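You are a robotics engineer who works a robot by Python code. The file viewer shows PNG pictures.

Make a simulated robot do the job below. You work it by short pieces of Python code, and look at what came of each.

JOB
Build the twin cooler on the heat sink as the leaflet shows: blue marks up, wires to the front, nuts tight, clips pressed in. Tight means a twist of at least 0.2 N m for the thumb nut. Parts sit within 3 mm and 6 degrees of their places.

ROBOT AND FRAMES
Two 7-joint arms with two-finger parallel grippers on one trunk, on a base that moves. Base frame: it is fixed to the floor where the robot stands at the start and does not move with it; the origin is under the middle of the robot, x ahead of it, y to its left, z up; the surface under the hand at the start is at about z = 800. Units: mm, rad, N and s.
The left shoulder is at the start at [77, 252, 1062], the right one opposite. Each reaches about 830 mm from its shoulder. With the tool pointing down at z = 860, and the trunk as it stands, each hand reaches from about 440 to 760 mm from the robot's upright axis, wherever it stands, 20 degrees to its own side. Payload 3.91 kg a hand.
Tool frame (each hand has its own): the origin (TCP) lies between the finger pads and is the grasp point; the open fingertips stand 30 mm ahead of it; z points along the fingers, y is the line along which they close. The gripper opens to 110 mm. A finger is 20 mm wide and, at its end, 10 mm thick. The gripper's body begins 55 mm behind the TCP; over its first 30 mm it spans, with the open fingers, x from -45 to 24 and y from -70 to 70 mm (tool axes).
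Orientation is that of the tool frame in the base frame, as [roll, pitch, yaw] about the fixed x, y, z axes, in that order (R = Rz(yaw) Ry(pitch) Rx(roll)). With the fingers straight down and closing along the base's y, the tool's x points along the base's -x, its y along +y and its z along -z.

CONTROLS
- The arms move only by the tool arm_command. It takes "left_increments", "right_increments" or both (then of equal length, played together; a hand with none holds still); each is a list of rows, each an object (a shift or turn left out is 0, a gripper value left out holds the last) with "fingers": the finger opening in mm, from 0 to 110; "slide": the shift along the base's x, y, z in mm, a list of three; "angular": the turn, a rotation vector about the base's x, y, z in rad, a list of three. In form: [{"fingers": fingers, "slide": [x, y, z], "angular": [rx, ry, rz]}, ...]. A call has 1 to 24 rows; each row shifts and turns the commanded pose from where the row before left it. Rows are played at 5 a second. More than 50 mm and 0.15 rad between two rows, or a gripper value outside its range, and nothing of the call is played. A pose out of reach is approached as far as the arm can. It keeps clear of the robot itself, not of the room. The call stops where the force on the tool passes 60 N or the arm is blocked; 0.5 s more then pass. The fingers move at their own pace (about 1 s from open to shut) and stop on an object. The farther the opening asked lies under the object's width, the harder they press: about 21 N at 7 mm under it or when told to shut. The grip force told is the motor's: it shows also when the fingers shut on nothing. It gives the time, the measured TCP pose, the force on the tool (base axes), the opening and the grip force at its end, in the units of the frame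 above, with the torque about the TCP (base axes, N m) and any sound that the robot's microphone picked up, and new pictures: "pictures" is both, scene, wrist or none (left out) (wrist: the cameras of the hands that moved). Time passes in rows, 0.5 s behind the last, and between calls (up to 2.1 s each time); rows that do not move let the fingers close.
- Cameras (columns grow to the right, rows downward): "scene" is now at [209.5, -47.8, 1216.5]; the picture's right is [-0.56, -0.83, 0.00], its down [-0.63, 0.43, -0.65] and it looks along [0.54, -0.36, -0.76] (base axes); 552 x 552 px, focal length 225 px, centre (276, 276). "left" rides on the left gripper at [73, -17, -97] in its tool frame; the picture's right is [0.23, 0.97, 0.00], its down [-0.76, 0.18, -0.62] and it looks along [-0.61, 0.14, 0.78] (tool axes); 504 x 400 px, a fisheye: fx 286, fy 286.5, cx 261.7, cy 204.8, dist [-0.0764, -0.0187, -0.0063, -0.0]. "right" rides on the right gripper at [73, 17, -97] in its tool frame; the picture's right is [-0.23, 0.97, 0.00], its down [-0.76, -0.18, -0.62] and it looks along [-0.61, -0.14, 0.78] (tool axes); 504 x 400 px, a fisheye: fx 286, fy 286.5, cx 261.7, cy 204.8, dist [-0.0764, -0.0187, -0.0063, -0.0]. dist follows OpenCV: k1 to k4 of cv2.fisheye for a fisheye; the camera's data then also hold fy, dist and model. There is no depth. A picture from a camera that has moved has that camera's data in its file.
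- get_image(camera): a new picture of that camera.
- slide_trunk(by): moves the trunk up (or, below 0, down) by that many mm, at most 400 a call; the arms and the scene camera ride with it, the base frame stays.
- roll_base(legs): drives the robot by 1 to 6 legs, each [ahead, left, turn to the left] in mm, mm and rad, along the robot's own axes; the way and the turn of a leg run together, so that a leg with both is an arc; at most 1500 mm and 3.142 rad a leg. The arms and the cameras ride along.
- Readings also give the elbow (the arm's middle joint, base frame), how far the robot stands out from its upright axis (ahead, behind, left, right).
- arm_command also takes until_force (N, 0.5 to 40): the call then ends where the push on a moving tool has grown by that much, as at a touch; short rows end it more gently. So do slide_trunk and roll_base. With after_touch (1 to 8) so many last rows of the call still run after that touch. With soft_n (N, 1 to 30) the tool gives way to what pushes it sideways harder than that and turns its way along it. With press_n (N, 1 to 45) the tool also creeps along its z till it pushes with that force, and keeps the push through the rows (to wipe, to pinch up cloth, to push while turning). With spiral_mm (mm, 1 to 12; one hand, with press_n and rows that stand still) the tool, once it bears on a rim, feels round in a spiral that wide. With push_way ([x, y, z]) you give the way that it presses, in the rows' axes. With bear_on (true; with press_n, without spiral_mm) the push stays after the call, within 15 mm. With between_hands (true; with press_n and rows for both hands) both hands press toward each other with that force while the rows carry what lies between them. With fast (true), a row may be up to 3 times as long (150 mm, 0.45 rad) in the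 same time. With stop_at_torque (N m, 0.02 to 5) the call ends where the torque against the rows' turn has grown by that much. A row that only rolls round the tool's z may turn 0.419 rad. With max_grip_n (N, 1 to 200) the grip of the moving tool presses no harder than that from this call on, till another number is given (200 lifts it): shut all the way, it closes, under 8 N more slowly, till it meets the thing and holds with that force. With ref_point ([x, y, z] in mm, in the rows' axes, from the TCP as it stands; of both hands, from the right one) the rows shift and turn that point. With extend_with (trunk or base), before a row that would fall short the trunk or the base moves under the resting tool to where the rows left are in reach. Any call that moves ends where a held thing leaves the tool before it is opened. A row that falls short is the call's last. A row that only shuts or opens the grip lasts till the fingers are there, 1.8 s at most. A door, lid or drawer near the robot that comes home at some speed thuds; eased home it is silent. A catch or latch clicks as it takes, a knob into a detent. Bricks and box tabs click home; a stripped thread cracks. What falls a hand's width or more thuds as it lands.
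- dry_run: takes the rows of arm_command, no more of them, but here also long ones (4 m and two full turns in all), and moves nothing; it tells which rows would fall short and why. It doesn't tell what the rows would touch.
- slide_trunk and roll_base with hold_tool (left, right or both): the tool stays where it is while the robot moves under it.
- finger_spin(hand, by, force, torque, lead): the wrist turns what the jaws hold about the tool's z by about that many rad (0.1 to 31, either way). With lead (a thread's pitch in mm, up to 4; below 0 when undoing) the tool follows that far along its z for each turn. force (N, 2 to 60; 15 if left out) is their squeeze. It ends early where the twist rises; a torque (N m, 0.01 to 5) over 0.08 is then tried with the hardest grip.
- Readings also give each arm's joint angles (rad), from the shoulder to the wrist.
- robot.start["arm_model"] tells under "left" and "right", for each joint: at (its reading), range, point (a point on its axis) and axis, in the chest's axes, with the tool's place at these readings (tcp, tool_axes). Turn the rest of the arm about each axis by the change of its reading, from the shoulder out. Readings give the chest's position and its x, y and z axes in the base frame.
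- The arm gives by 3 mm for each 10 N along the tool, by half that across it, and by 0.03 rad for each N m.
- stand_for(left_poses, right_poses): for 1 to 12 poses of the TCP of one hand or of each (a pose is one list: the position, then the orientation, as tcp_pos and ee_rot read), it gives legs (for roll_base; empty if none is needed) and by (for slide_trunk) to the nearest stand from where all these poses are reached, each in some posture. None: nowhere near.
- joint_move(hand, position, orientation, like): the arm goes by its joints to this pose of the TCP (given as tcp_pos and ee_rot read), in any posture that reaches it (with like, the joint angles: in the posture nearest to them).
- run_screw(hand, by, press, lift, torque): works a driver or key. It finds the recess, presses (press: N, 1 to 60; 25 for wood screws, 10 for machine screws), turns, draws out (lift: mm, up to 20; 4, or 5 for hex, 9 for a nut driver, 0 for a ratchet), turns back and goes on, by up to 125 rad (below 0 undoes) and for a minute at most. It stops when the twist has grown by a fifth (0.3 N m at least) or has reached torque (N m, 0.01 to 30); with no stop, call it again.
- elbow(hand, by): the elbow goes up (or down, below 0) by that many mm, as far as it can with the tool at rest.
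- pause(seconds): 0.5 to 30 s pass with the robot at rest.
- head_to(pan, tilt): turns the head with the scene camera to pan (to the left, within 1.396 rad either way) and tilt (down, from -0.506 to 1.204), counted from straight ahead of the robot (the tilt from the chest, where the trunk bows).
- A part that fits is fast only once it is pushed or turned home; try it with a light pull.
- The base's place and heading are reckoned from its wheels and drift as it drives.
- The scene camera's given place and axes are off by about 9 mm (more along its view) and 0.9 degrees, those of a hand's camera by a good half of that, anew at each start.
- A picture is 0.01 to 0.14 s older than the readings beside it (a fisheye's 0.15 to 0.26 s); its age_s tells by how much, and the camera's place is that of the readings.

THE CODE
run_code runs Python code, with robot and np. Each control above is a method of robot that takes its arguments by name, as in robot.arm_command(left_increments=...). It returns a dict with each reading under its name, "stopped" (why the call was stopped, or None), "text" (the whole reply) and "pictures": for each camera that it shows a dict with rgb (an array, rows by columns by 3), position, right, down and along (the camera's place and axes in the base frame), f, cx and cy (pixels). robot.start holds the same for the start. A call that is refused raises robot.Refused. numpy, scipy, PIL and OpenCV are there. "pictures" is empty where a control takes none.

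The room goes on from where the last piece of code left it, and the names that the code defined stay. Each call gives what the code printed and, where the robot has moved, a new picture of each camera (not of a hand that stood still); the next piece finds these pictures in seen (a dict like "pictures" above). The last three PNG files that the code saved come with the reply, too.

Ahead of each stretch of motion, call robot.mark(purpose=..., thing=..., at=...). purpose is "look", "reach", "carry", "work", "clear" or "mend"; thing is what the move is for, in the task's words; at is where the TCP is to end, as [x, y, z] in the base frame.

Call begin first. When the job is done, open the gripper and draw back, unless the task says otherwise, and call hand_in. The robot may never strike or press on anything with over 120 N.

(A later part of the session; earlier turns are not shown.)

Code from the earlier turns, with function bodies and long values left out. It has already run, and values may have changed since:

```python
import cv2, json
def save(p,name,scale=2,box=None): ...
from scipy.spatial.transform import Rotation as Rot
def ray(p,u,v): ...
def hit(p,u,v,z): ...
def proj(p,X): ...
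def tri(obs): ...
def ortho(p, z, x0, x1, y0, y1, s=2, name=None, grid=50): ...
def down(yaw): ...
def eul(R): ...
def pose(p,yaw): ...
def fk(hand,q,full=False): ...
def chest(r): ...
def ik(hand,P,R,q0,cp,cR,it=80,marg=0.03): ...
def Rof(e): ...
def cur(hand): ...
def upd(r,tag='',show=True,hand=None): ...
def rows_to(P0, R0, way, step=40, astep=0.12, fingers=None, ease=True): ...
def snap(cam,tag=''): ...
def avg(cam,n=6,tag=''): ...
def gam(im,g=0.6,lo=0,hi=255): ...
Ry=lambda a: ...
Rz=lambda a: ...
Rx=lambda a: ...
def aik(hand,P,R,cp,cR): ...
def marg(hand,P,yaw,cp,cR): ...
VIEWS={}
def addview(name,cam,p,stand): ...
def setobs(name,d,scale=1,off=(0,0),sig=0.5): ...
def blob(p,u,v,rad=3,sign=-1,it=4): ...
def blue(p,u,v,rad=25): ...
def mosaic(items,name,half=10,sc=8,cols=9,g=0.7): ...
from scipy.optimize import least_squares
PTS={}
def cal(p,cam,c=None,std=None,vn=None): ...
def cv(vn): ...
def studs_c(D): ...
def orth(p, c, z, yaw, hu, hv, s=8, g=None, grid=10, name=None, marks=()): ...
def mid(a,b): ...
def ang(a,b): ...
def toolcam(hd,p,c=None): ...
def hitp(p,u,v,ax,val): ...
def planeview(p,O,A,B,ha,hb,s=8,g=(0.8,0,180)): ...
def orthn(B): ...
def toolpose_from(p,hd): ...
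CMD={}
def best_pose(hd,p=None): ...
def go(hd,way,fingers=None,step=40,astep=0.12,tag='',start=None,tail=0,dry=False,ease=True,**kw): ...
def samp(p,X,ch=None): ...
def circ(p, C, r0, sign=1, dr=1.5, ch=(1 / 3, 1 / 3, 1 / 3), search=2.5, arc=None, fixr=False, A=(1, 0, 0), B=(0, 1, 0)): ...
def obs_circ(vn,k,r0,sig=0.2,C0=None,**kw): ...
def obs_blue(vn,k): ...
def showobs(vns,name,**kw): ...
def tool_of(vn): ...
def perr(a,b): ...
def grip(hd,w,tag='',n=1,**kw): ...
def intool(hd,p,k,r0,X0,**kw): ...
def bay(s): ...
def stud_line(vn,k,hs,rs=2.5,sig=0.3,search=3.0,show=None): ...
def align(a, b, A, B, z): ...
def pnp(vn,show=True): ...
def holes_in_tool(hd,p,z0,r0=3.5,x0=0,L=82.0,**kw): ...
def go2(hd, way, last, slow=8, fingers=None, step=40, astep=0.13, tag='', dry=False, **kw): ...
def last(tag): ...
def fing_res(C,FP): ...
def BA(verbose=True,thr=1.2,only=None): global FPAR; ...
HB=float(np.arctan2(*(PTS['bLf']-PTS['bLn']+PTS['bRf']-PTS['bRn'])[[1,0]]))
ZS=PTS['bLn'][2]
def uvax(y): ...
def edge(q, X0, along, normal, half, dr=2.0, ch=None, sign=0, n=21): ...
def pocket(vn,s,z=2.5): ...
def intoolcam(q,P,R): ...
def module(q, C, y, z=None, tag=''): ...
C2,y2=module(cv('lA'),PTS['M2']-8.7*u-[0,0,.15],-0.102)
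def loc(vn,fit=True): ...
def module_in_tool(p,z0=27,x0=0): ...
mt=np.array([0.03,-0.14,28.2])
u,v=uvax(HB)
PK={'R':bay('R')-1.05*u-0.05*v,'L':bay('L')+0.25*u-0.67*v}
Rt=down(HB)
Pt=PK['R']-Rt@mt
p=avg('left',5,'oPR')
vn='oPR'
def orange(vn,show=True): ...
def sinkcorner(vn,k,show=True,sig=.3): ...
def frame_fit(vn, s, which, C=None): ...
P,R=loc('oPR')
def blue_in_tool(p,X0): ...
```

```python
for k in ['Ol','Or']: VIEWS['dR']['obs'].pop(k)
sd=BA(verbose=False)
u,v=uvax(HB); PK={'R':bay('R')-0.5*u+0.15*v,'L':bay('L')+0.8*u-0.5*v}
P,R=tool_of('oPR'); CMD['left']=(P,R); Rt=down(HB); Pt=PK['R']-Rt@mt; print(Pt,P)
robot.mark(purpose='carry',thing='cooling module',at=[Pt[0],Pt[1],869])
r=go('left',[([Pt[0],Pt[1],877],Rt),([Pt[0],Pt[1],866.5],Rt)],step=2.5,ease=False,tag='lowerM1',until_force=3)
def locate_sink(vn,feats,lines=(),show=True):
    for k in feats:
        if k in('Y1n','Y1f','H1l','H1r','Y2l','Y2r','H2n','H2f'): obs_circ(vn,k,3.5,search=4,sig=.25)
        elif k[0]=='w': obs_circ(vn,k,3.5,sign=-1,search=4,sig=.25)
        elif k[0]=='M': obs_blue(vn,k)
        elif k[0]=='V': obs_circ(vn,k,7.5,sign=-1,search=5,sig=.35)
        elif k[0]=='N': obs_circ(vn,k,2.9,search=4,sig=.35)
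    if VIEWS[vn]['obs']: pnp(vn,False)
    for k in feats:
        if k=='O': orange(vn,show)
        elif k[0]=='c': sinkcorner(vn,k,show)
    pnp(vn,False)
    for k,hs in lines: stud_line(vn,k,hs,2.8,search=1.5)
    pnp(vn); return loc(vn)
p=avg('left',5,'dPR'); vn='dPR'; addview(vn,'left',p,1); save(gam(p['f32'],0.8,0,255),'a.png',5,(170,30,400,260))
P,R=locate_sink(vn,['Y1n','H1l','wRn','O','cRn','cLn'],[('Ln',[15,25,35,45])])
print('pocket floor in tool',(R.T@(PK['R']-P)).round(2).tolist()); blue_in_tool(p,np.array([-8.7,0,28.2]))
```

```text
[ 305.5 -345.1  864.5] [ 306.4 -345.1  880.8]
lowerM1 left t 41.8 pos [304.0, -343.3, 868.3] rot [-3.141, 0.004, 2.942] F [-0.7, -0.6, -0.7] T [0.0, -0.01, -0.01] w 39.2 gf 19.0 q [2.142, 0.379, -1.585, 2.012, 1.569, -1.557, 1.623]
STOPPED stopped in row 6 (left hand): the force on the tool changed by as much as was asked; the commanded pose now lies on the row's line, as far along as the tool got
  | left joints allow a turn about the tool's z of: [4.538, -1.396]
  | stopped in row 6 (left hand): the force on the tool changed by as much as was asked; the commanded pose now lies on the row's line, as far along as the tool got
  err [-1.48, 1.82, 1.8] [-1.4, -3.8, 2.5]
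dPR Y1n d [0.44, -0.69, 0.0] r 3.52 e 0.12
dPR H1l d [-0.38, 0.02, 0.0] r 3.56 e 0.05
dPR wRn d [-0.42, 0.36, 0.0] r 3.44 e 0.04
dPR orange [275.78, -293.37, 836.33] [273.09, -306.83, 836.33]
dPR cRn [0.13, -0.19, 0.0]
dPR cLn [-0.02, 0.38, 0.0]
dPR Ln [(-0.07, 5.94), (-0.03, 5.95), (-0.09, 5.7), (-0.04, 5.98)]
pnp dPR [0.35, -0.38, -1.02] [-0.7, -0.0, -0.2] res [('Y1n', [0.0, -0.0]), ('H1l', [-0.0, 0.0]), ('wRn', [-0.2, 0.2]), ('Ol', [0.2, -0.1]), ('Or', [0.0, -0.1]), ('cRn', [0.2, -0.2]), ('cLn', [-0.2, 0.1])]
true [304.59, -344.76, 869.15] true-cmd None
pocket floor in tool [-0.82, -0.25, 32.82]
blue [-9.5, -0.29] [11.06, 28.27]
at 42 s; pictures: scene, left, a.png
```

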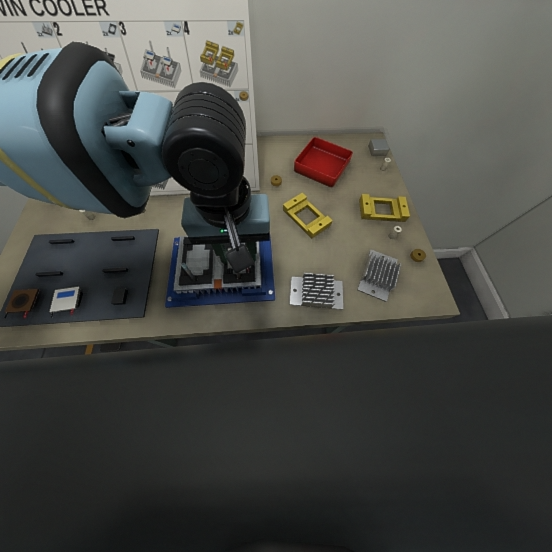

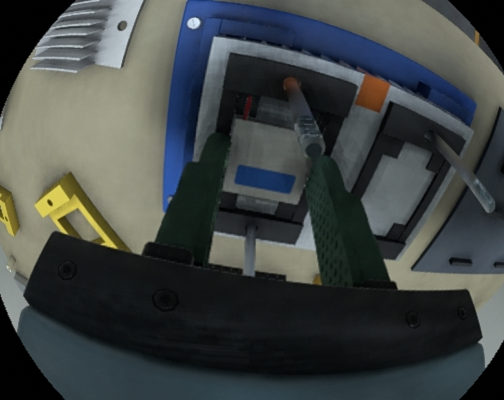

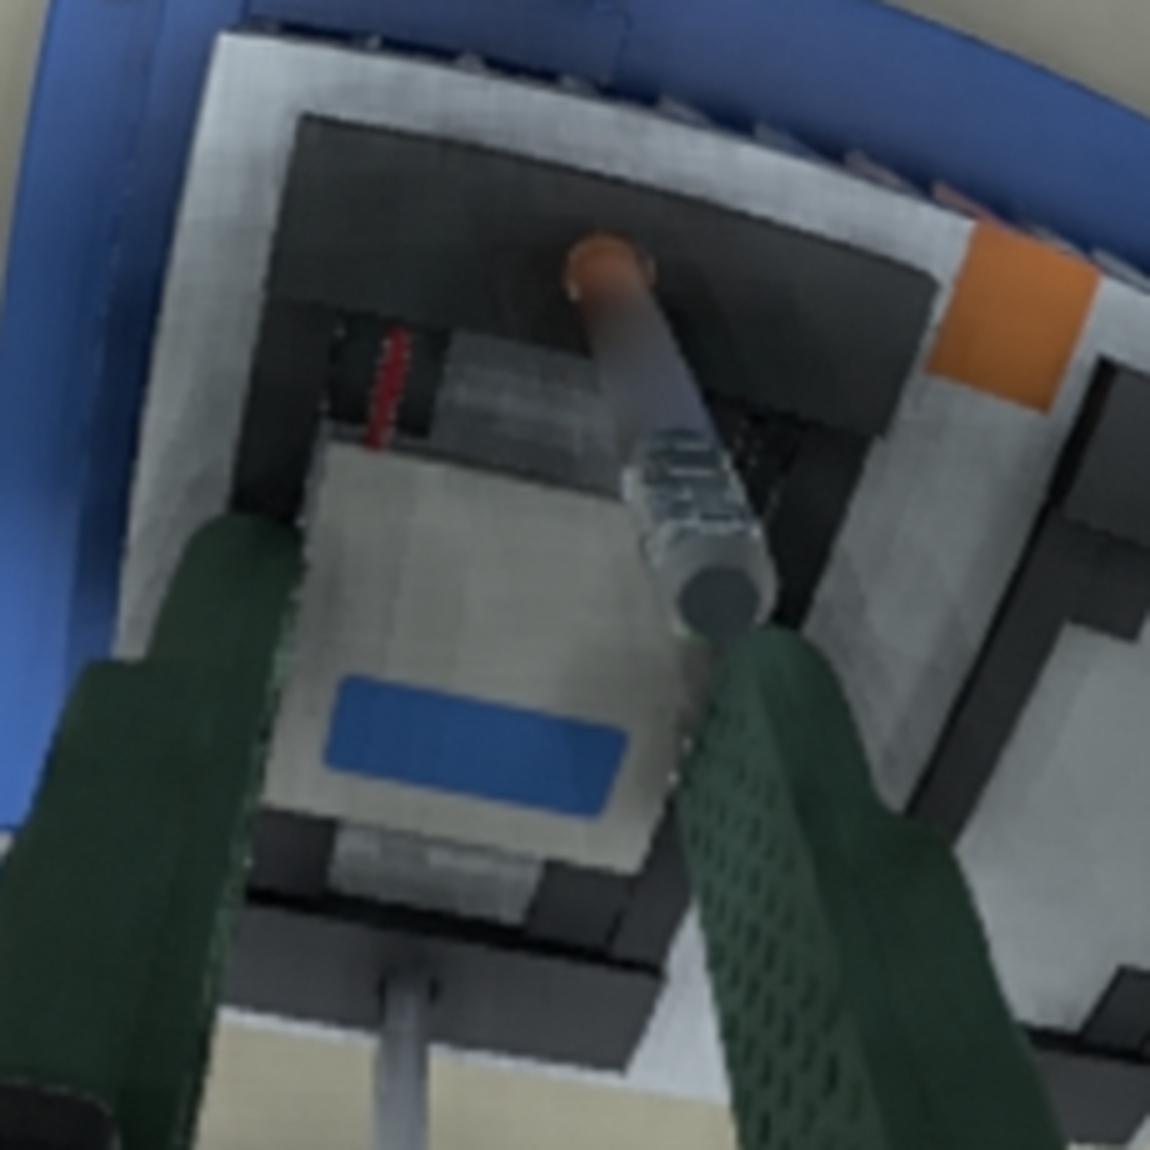

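```python
def rect_edges(q,C,y,spec):
    # spec: list of (du,dv,axis('u'|'v'),half,ch,sign,dr); returns pixel rays of the found edge points
    u,v=uvax(y); out=[]
    for du,dv,ax,half,ch,sg,dr in spec:
        X=np.array(C)+du*u+dv*v; n,t=(u,v) if ax=='u' else (v,u); x=edge(q,X,t,n,half,dr,ch,sg)
        for tt in (-half*.7,half*.7): Y=X+(x[0]+x[1]*tt)*n+tt*t; d=Y-q['position']; out.append((du,dv,ax,d/np.linalg.norm(d)))
    return out
def fit_rect(q,C,y,rays,tilt=0.1):
    def f(x):
        Rm=Rz(y+x[3])@Rot.from_rotvec([x[4],x[5],0]).as_matrix(); o=Rm.T@(q['position']-np.array(C)-x[:3]); e=[]
        for du,dv,ax,d in rays:
            dd=Rm.T@d; X=o-dd*o[2]/dd[2]; e.append((X[0]-du) if ax=='u' else (X[1]-dv))
        return np.r_[np.array(e)/0.08,x[4:]/tilt]
    so=least_squares(f,np.zeros(6),loss='soft_l1'); return np.array(C)+so.x[:3],y+so.x[3],so.x[4:],so.fun*0.08
W_=(1,1,1); BL=(-1,0,1)
MSPEC=[(20,0,'u',15,W_,-1,1.8),(-20,-3,'u',6,W_,1,0.9),(15,20,'v',3,W_,-1,1.5),(15,-20,'v',3,W_,1,1.5),(-15,-20,'v',3,W_,1,1.2),(14.2,0,'u',10,BL,-1,1.5),(3.2,0,'u',10,BL,1,1.5),(8.7,14,'v',3,BL,-1,1.5),(8.7,-14,'v',3,BL,1,1.5)]
for vn_,Cg in [('gM1',None),('oPR',None),('dPR',None)]:
    P_,R_=tool_of(vn_); q=cv(vn_); C=P_+R_@np.array([0,-.1,28.0]); y_=np.arctan2(-R_[1,0],-R_[0,0])
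    for it in range(2): C,y_,tl,e=fit_rect(q,C,y_,rect_edges(q,C,y_,MSPEC))
    d=C-PK['R']; print(vn_,'in tool',(R_.T@(C-P_)).round(2).tolist(),'vs pocket',np.round([d@u,d@v,d[2]],2).tolist(),'yaw',round(y_-HB,3),'tilt',tl.round(3).tolist(),e.round(2).tolist())
frame_fit('dPR','R',['near','farr','farl','nearL','nearR','farL'])
orth(cv('dPR'),PK['R'],ZS+3.5,HB,40,32,12,(0.7,10,200),name='a.png');
```

```text
gM1 in tool [-0.04, -0.17, 28.36] vs pocket [-49.17, 218.05, -15.99] yaw -0.026 tilt [0.007, -0.007] [-0.06, -0.02, 0.07, -0.08, -0.08, -0.09, 0.19, 0.07, 0.01, -0.01, 0.13, 0.12, -0.04, -0.03, 0.21, 0.16, -0.44, -0.43, 0.01, -0.01]
oPR in tool [-0.6, -0.58, 29.25] vs pocket [1.4, -0.3, 15.26] yaw 0.032 tilt [0.042, -0.015] [0.03, 0.01, -0.03, 0.2, -0.05, -0.17, 0.3, 0.07, 0.04, -0.07, 0.02, 0.0, -0.13, -0.04, 0.47, 0.31, -0.21, -0.38, 0.03, -0.01]
dPR in tool [-0.78, -0.7, 28.31] vs pocket [-0.06, -0.44, 4.5] yaw 0.04 tilt [0.056, -0.012] [-0.01, -0.02, -0.06, 0.13, -0.06, -0.21, 0.25, 0.1, 0.07, -0.26, 0.13, 0.06, -0.09, -0.06, 0.46, 0.29, -0.17, -0.34, 0.04, -0.01]
dPR R {'near': (-0.45, 0.004), 'farr': (0.23, 0.02), 'farl': (0.32, -0.004), 'nearL': (0.3, 0.005), 'nearR': (-0.07, -0.013), 'farL': (0.53, 0.0)}
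at 42 s; pictures: a.png
```

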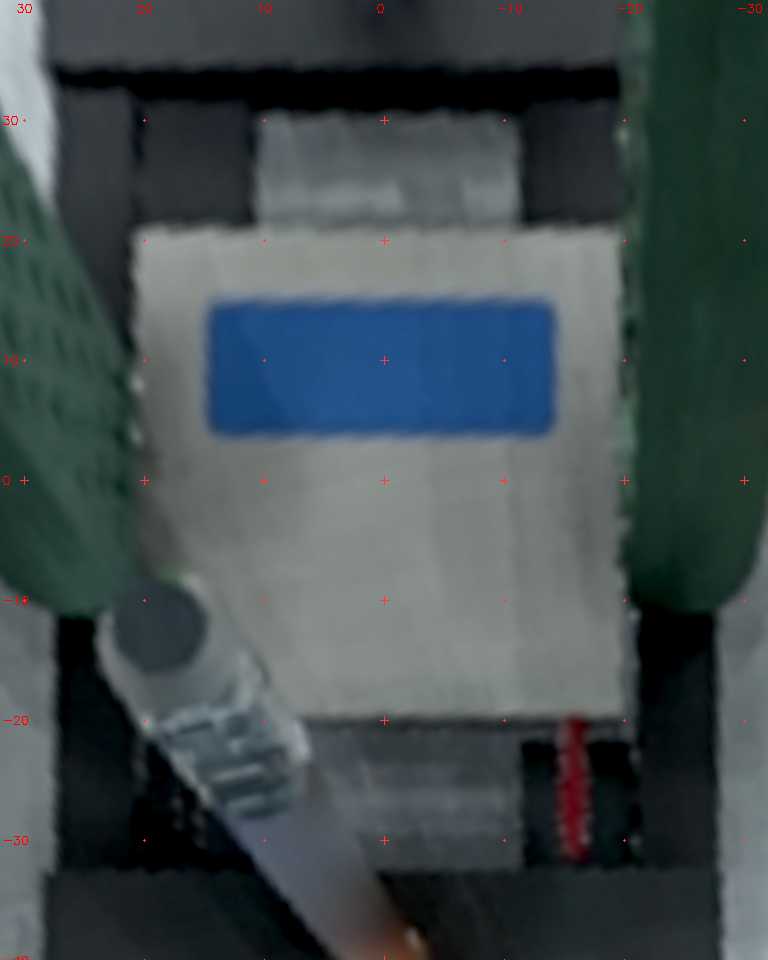

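```python
P,R=tool_of('dPR'); CMD['left']=(P,Rt)
robot.mark(purpose='clear',thing='cooling module',at=[P[0],P[1],945])
grip('left',47,'release')
r=go('left',[([P[0],P[1],944],Rt)],fingers=54,step=35,tag='up')
p=avg('left',5,'uPR'); vn='uPR'; addview(vn,'left',p,1); save(gam(p['f32'],0.8,0,255),'a.png',7,(190,20,370,190))
P,R=locate_sink(vn,['Y1n','H1l','wRn','N1','V2','O','cRn','cLn'],[('Ln',[15,25,35,45]),('Rf',[25,35,45])])
orth(cv(vn),PK['R'],ZS+4.5,HB,40,32,12,(0.7,10,220),name='b.png');
C_,y_=module(cv(vn),PK['R']+[0,0,4.5],HB); d=C_-PK['R']; print(d@u,d@v)
```

```text
release left t 42.4 pos [304.0, -343.3, 868.3] rot [-3.141, 0.002, 2.942] F [-0.2, -0.7, 0.4] T [-0.03, -0.01, -0.01] w 47.2 gf 0.1 q [2.142, 0.379, -1.585, 2.012, 1.569, -1.557, 1.623]
  | left joints allow a turn about the tool's z of: [4.538, -1.396]
up left t 43.6 pos [302.9, -344.7, 944.8] rot [-3.141, 0.002, 2.942] F [-0.5, -0.7, 0.7] T [0.02, 0.0, 0.01] w 54.1 gf 0.1 q [2.248, 0.374, -1.461, 1.988, 1.728, -1.665, 1.618]
  | left joints allow a turn about the tool's z of: [4.538, -1.396]
  err [-1.69, 0.06, 0.8] [-1.0, -1.8, 2.5]
uPR Y1n d [1.2, -1.7, 0.0] r 3.37 e 0.12
uPR H1l d [0.09, -0.85, 0.0] r 3.53 e 0.04
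uPR wRn d [0.21, -0.5, 0.0] r 3.54 e 0.06
uPR N1 d [2.66, 0.89, 0.0] r 3.07 e 0.21
uPR V2 d [4.2, 4.22, 0.0] r 8.12 e 0.48
uPR orange [275.78, -293.66, 836.33] [273.05, -307.1, 836.33]
uPR cRn [0.04, -0.34, 0.0]
uPR cLn [0.09, 0.08, 0.0]
uPR Ln [(-0.0, 5.71), (0.13, 5.97), (0.18, 5.99), (0.15, 5.81)]
uPR Rf [(0.06, 5.71), (0.09, 5.02), (0.12, 5.36)]
pnp uPR [-0.21, 0.73, -2.11] [-2.1, 0.3, 0.2] res [('Y1n', [-0.0, -0.0]), ('H1l', [-0.1, 0.1]), ('wRn', [-0.1, 0.1]), ('N1', [-0.5, -0.1]), ('V2', [-0.2, -0.0]), ('Ol', [0.1, -0.1]), ('Or', [0.0, -0.0]), ('cRn', [0.2, 0.1]), ('cLn', [-0.2, 0.0])]
true [303.79, -344.75, 943.52] true-cmd ([-0.8, 0.01, -0.48], [-2.0, -1.9, -0.7])
 module [305.22, -345.03, 840.83] yaw -0.2105 size 40.09 40.62 slopes [-0.0, -0.016, -0.002, -0.008]
-0.24129388456955939 0.17325490400643861
at 44 s; pictures: scene, left, a.png, b.png
```

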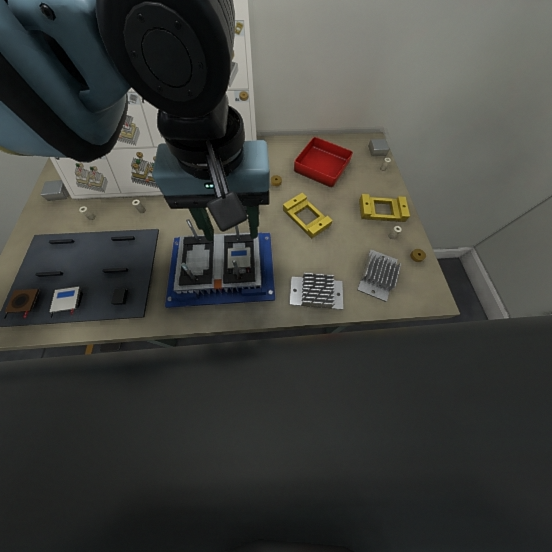

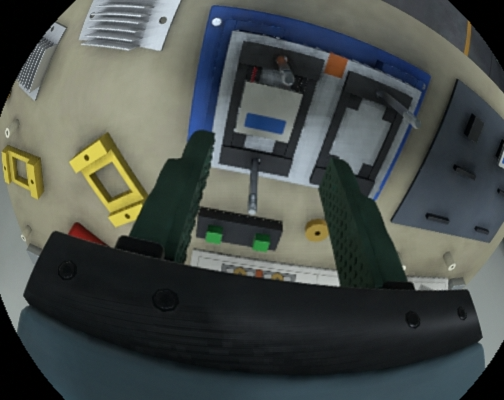

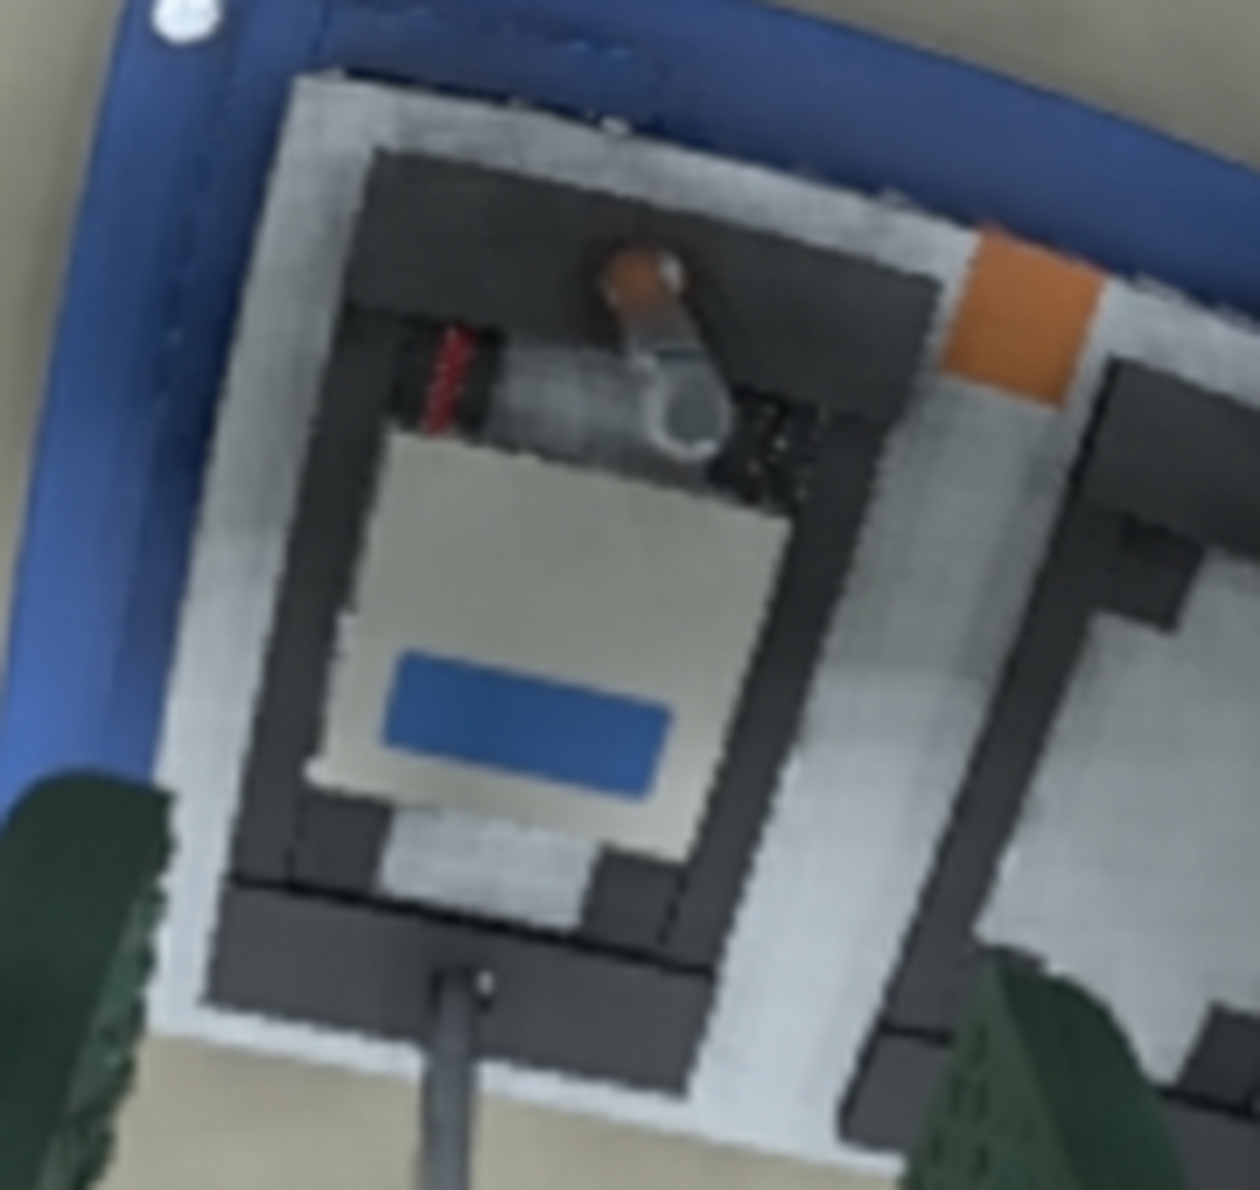

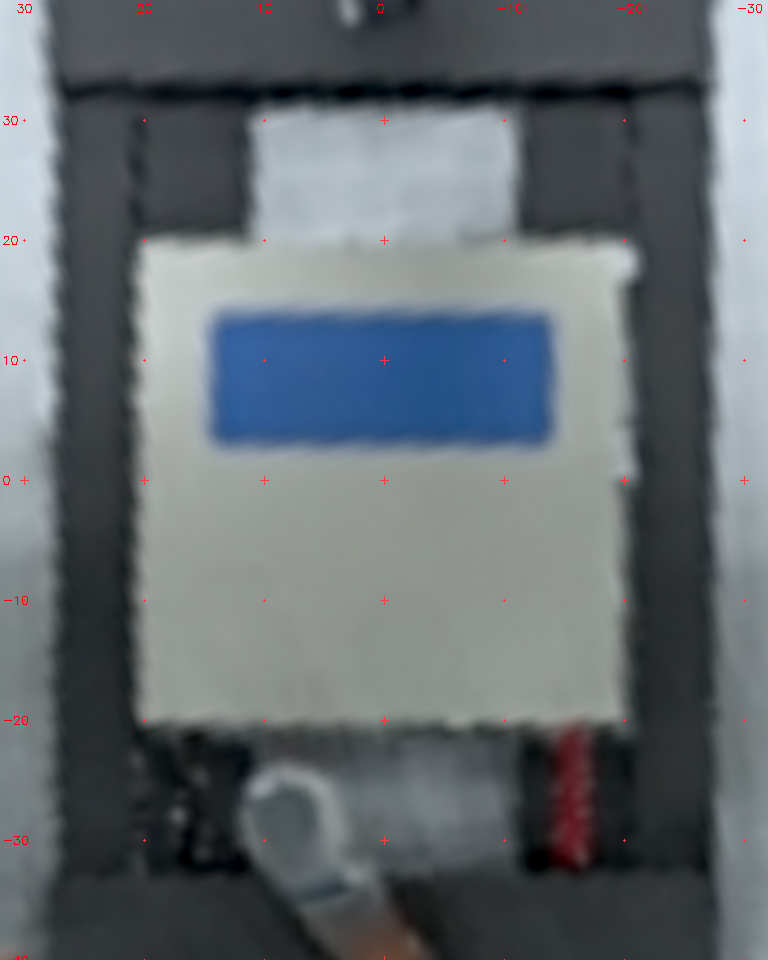

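```python
C2,y2=module(cv('dM1'),[C2[0],C2[1],PTS['M2'][2]-.15],y2); C2,y2=module(cv('lA'),C2,y2)
P,R=CMD['left']; CMD['left']=(P+[0,0,1.0],R)
robot.mark(purpose='reach',thing='cooling module',at=[C2[0],C2[1],847.6])
go2('left',[([P[0]+3,P[1]+150,945],down(y2)),([C2[0],C2[1]-15,900],down(y2)),([C2[0],C2[1],865],down(y2))],([C2[0],C2[1],847.6],down(y2)),fingers=54,step=45,slow=7,tag='toM2')
p=avg('left',5,'hM2'); vn='hM2'; addview(vn,'left',p,1); save(gam(p['f32'],0.8,0,255),'a.png',3,(0,0,504,300))
obs_blue(vn,'M2'); obs_circ(vn,'M3',8,sig=.3,search=4); obs_circ(vn,'wLn',3.5,sign=-1,sig=.3,search=5); pnp(vn); P,R=loc(vn)
C_,y_=module(cv(vn),C2,y2); print('in tool',(R.T@(C_-P)).round(2).tolist()); module_in_tool(p,27)
```

```text
module [315.54, -36.19, 820.65] yaw -0.1081 size 39.96 40.02 slopes [-0.006, -0.003, 0.002, -0.003]
 module [315.38, -35.71, 820.65] yaw -0.1055 size 40.33 40.45 slopes [0.001, -0.004, 0.001, 0.004]
toM2 left t 46.3 pos [314.2, -34.6, 846.8] rot [3.136, 0.0, 3.044] F [0.6, 0.1, 0.6] T [-0.02, -0.01, 0.02] w 54.1 gf 0.0 q [1.991, 1.414, -1.524, 2.367, 1.489, -1.527, 1.044]
  | left joints allow a turn about the tool's z of: [4.014, -1.92]
  err ([-1.18, 1.11, -0.8], [5.6, -0.6, 7.9])
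hM2 M2 d [-0.14, 0.37] yaw -0.101 size [10.8 27.3]
hM2 M3 d [-0.44, -0.68, 0.0] r 7.96 e 0.1
hM2 wLn d [1.53, 5.13, 0.0] r 3.72 e 0.21
pnp hM2 [-1.32, -0.36, 2.38] [-1.6, 0.5, -1.5] res [('M2', [0.2, -0.0]), ('M3', [-0.4, 0.1]), ('wLn', [-0.9, -0.2])]
true [314.37, -35.62, 849.38] true-cmd ([-1.02, 0.1, 1.78], [4.0, -0.8, 2.5])
 module [315.42, -35.83, 820.65] yaw -0.1056 size 39.81 39.69 slopes [0.004, 0.008, 0.0, 0.001]
in tool [-1.06, -0.22, 28.73]
module in tool [-1.41, -0.17, 29.34] yaw -0.0032 size [40.0, 39.9] [-0.02, -0.03, -0.04, -0.07, 0.05, 0.05]
at 46 s; pictures: scene, left, a.png
```

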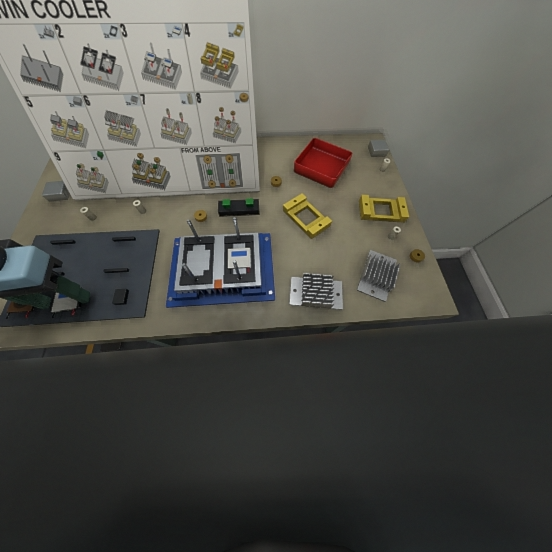

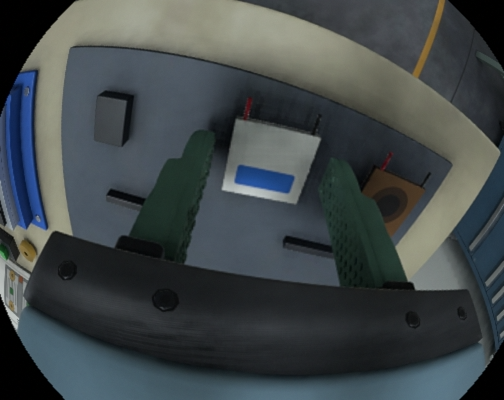

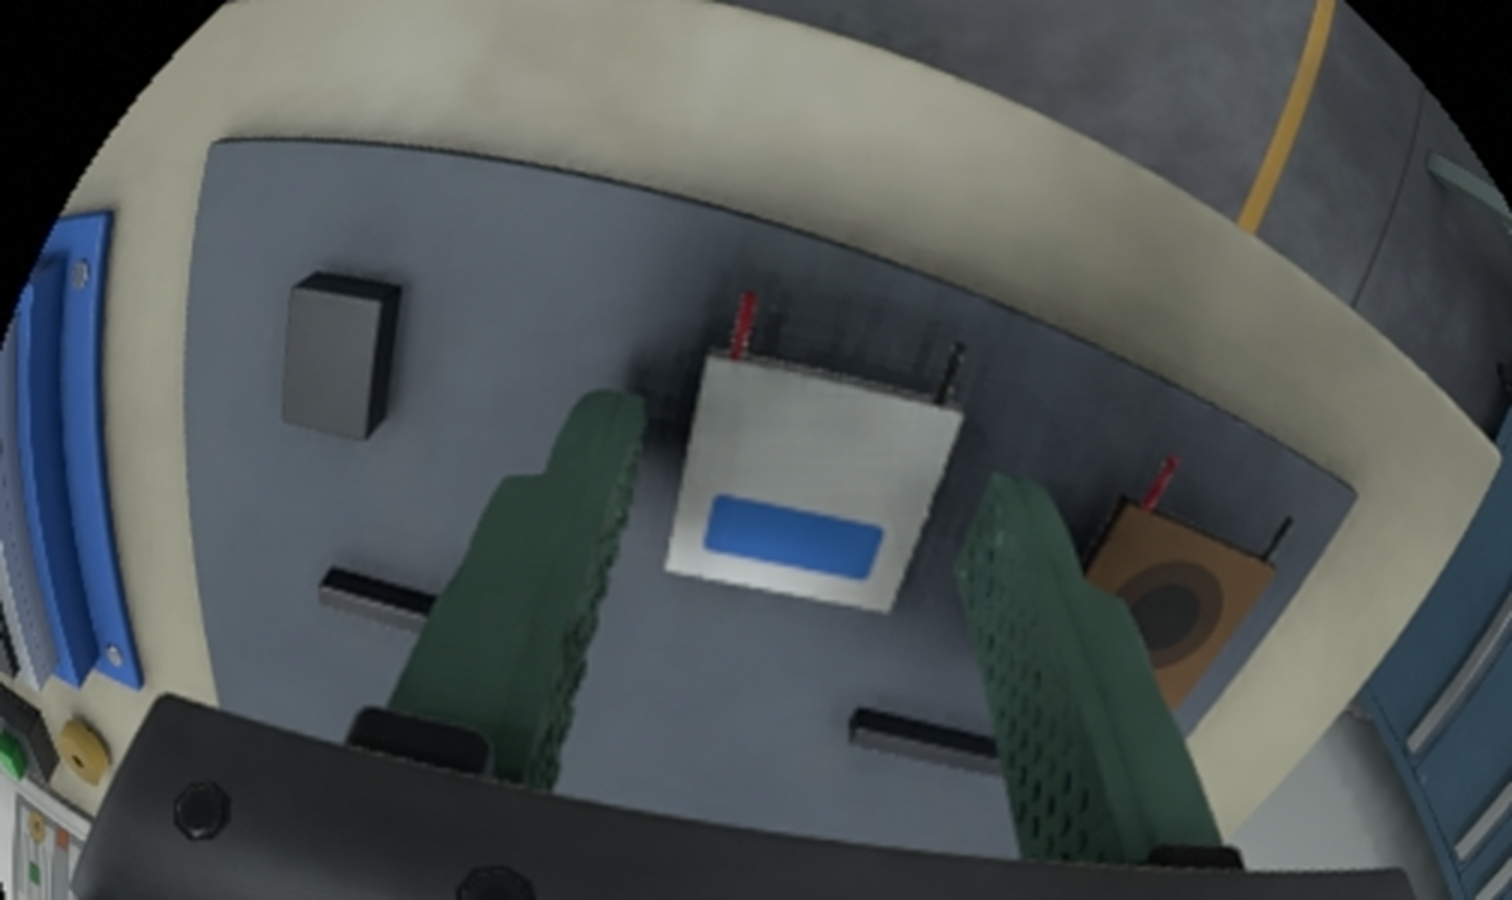

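```python
P,R=tool_of('hM2'); P=P+[0,0,0.5]; del VIEWS['hM2']
r=upd(robot.arm_command(left_increments=[{'slide':[0.6,0,-2.2]},{},{'fingers':30}]),'gripM2',hand='left')
CMD['left']=(P+[0.6,0,-2.2],R)
p=avg('left',5,'gM2'); save(gam(p['f32'],0.8,0,255),'a.png',6,(170,70,370,250))
mt,my=module_in_tool(p,27,-0.8); blue_in_tool(p,mt+[-8.7,0,0])
```

```text
gripM2 left t 47.4 pos [314.6, -35.3, 844.5] rot [3.136, 0.002, 3.044] F [0.8, -0.1, -0.3] T [0.0, -0.01, 0.03] w 38.9 gf 19.4 q [1.986, 1.412, -1.525, 2.363, 1.48, -1.522, 1.044]
  | left joints allow a turn about the tool's z of: [4.014, -1.92]
module in tool [-0.63, -0.23, 24.1] yaw 0.0007 size [40.12, 39.85] [0.11, -0.01, -0.04, -0.16, -0.01, 0.1]
blue [-9.52, -0.38] [11.08, 27.81]
at 47 s; pictures: scene, left, a.png
```

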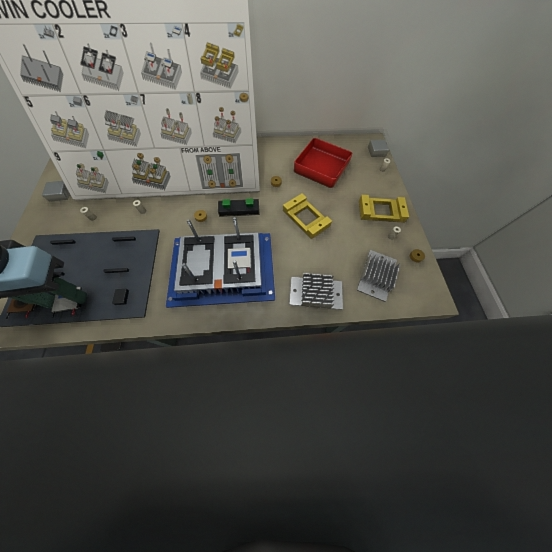

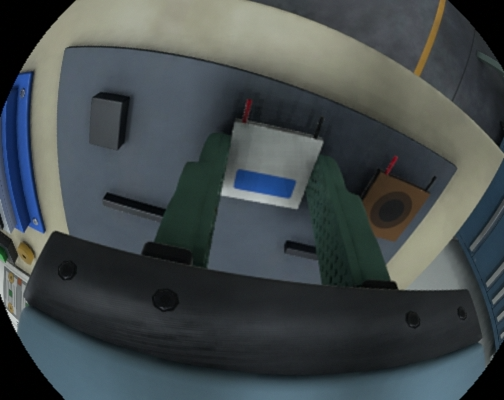

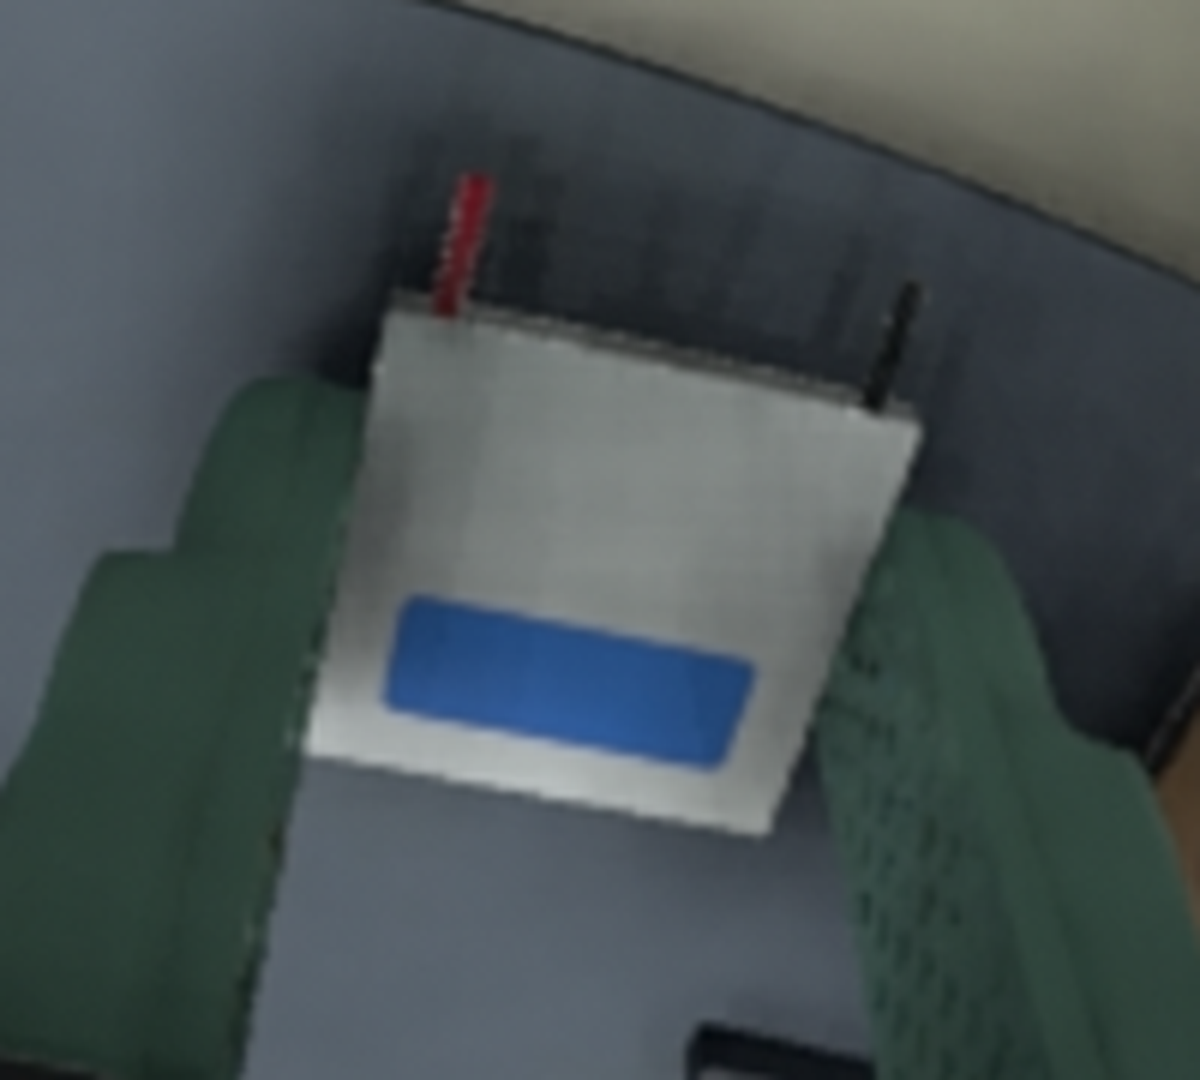

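```python
robot.mark(purpose='mend',thing='cooling module',at=[C2[0],C2[1],847.8])
r=upd(robot.arm_command(left_increments=[{'fingers':46},{'slide':[0.4,0,3.1]},{},{},{'fingers':30}]),'regripM2',hand='left')
R=CMD['left'][1]; CMD['left']=(np.array([C2[0]-0.2,C2[1],847.85]),R)
g=robot.get_image(camera='left'); print(g['text'],g.get('time'),g['pictures']['left']['age_s'])
p=avg('left',5,'gM2'); save(gam(p['f32'],0.8,0,255),'a.png',6,(170,70,370,250))
mt,my=module_in_tool(p,27,-0.3); blue_in_tool(p,mt+[-8.7,0,0])
```

```text
regripM2 left t 49.2 pos [315.4, -36.5, 846.8] rot [3.136, 0.0, 3.044] F [0.0, 0.3, 0.3] T [0.0, 0.04, 0.04] w 38.9 gf 19.1 q [1.991, 1.414, -1.518, 2.365, 1.491, -1.529, 1.044]
  | left joints allow a turn about the tool's z of: [4.014, -1.92]
taken None 0.187
module in tool [-0.48, -0.21, 27.42] yaw -0.0011 size [40.12, 39.84] [0.08, -0.04, -0.03, -0.14, 0.04, 0.12]
blue [-9.4, -0.37] [11.06, 27.86]
at 49 s; pictures: scene, left, a.png
```

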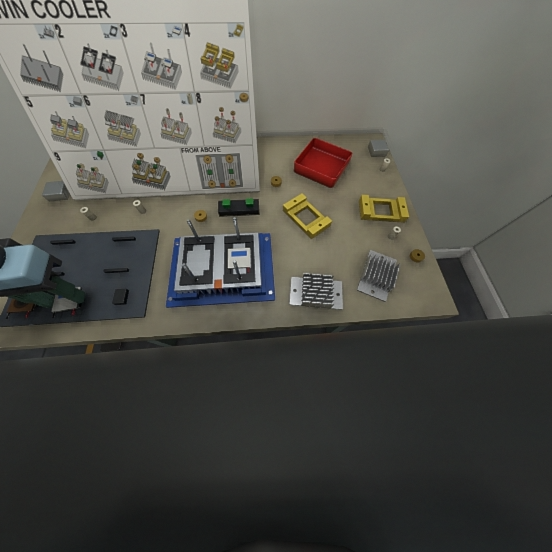

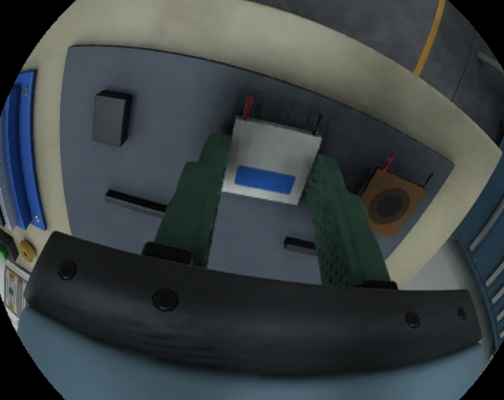

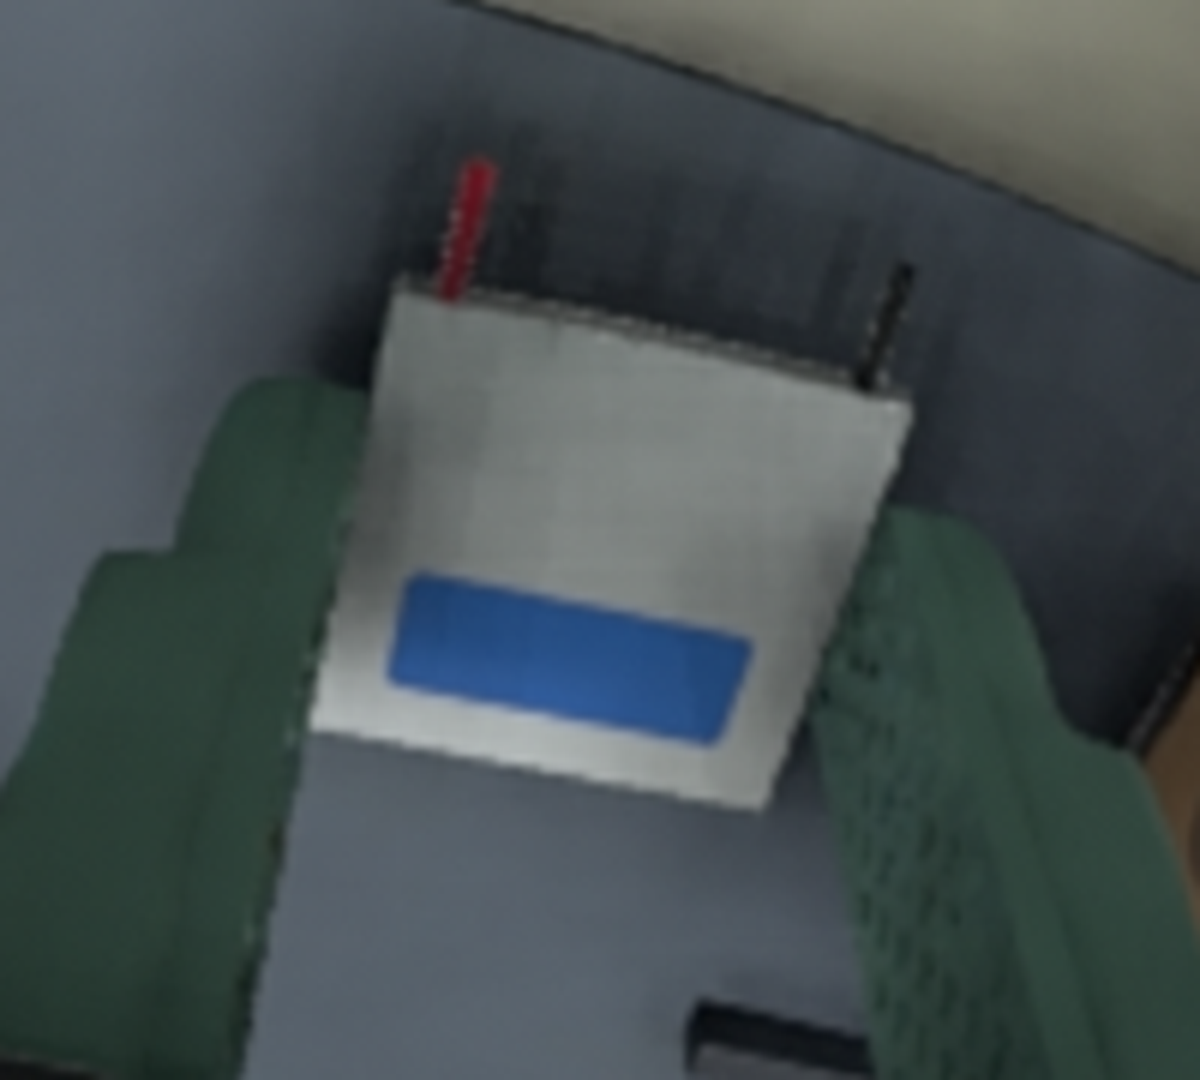

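```python
def go2(hd,way,last_,slow=8,fingers=None,step=40,astep=0.13,tag='',dry=False,tail=2,pre=(),**kw):
    P,R=CMD.get(hd) or cur(hd)
    rows=list(pre)+rows_to(P,R,way,step,astep,fingers)+(rows_to(np.array(way[-1][0],float),way[-1][1],[last_],slow,astep,None,False) if last_ is not None else [])+[{} for _ in range(tail)]
    end=last_ if last_ is not None else way[-1]
    if dry: print(len(rows),robot.dry_run(**{hd+'_increments':rows})['text']); return
    r=upd(robot.arm_command(**{hd+'_increments':rows},**kw),tag,hand=hd)
    CMD[hd]=None if r.get('stopped') else (np.array(end[0],float),end[1])
    print('  err',perr(cur(hd),(np.array(end[0]),end[1]))); return r
Rt=down(HB); Pt=PK['L']-Rt@mt; Pt[2]=875
P,R=CMD['left']
robot.mark(purpose='carry',thing='cooling module',at=[Pt[0],Pt[1],869])
go2('left',[(P+[0,0,30],R),([P[0],P[1]-60,925],Rt),([P[0],P[1]-130,950],Rt),([Pt[0],Pt[1]+30,950],Rt),([Pt[0],Pt[1],935],Rt),([Pt[0],Pt[1],887],Rt)],(Pt,Rt),slow=12,step=35,tag='overPL')
p=avg('left',5,'oPL'); vn='oPL'; addview(vn,'left',p,1); save(gam(p['f32'],0.8,0,255),'a.png',3,(0,0,504,300))
P,R=locate_sink(vn,['Y1n','H1l','wLn','O','cRn','cLn'],[('Rn',[25,35,45]),('Rf',[15,25]),('Lf',[15,25])])
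print('pocket in tool',(R.T@(PK['L']+[0,0,2.5]-P)).round(2).tolist()); blue_in_tool(p,mt+[-8.7,0,0]); frame_fit(vn,'L',['near','farr','farl','nearL','nearR','pnr'])
```

```text
overPL left t 52.1 pos [322.8, -271.2, 874.0] rot [-3.138, -0.002, 2.939] F [-0.8, 0.5, -0.4] T [-0.01, -0.03, 0.0] w 38.9 gf 19.0 q [2.128, 0.618, -1.545, 2.136, 1.578, -1.588, 1.504]
  | left joints allow a turn about the tool's z of: [4.363, -1.396]
  err ([1.41, 0.04, -1.0], [-3.1, 2.7, -0.5])
oPL Y1n d [-0.89, 0.6, 0.0] r 3.37 e 0.14
oPL H1l d [-0.73, 0.62, 0.0] r 3.41 e 0.09
oPL wLn d [-0.4, 0.76, 0.0] r 3.31 e 0.1
oPL orange [275.68, -293.69, 836.33] [272.96, -307.23, 836.33]
oPL cRn [0.13, -0.07, 0.0]
oPL cLn [0.21, -0.25, 0.0]
oPL Rn [(0.06, 5.77), (-0.07, 5.97), (0.22, 5.11)]
oPL Rf [(-0.16, 5.5), (-0.09, 5.65)]
oPL Lf [(0.02, 5.92), (-0.18, 5.67)]
pnp oPL [0.49, -0.45, -0.14] [-0.9, 0.3, 1.0] res [('Y1n', [0.0, 0.1]), ('H1l', [-0.0, 0.1]), ('wLn', [-0.2, 0.0]), ('Ol', [0.0, -0.1]), ('Or', [0.1, -0.1]), ('cRn', [-0.0, -0.1]), ('cLn', [0.3, -0.2])]
true [322.31, -270.7, 875.4] true-cmd ([0.92, 0.54, 0.4], [-4.0, 2.1, -1.6])
pocket in tool [0.26, -0.76, 36.58]
blue [-9.31, -0.44] [11.05, 28.13]
oPL L {'near': (0.84, 0.002), 'farr': (1.35, -0.006), 'farl': (1.41, -0.004), 'nearL': (-0.38, -0.003), 'nearR': (-0.69, -0.001), 'pnr': (0.27, -0.025)}
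at 52 s; pictures: scene, left, a.png
```

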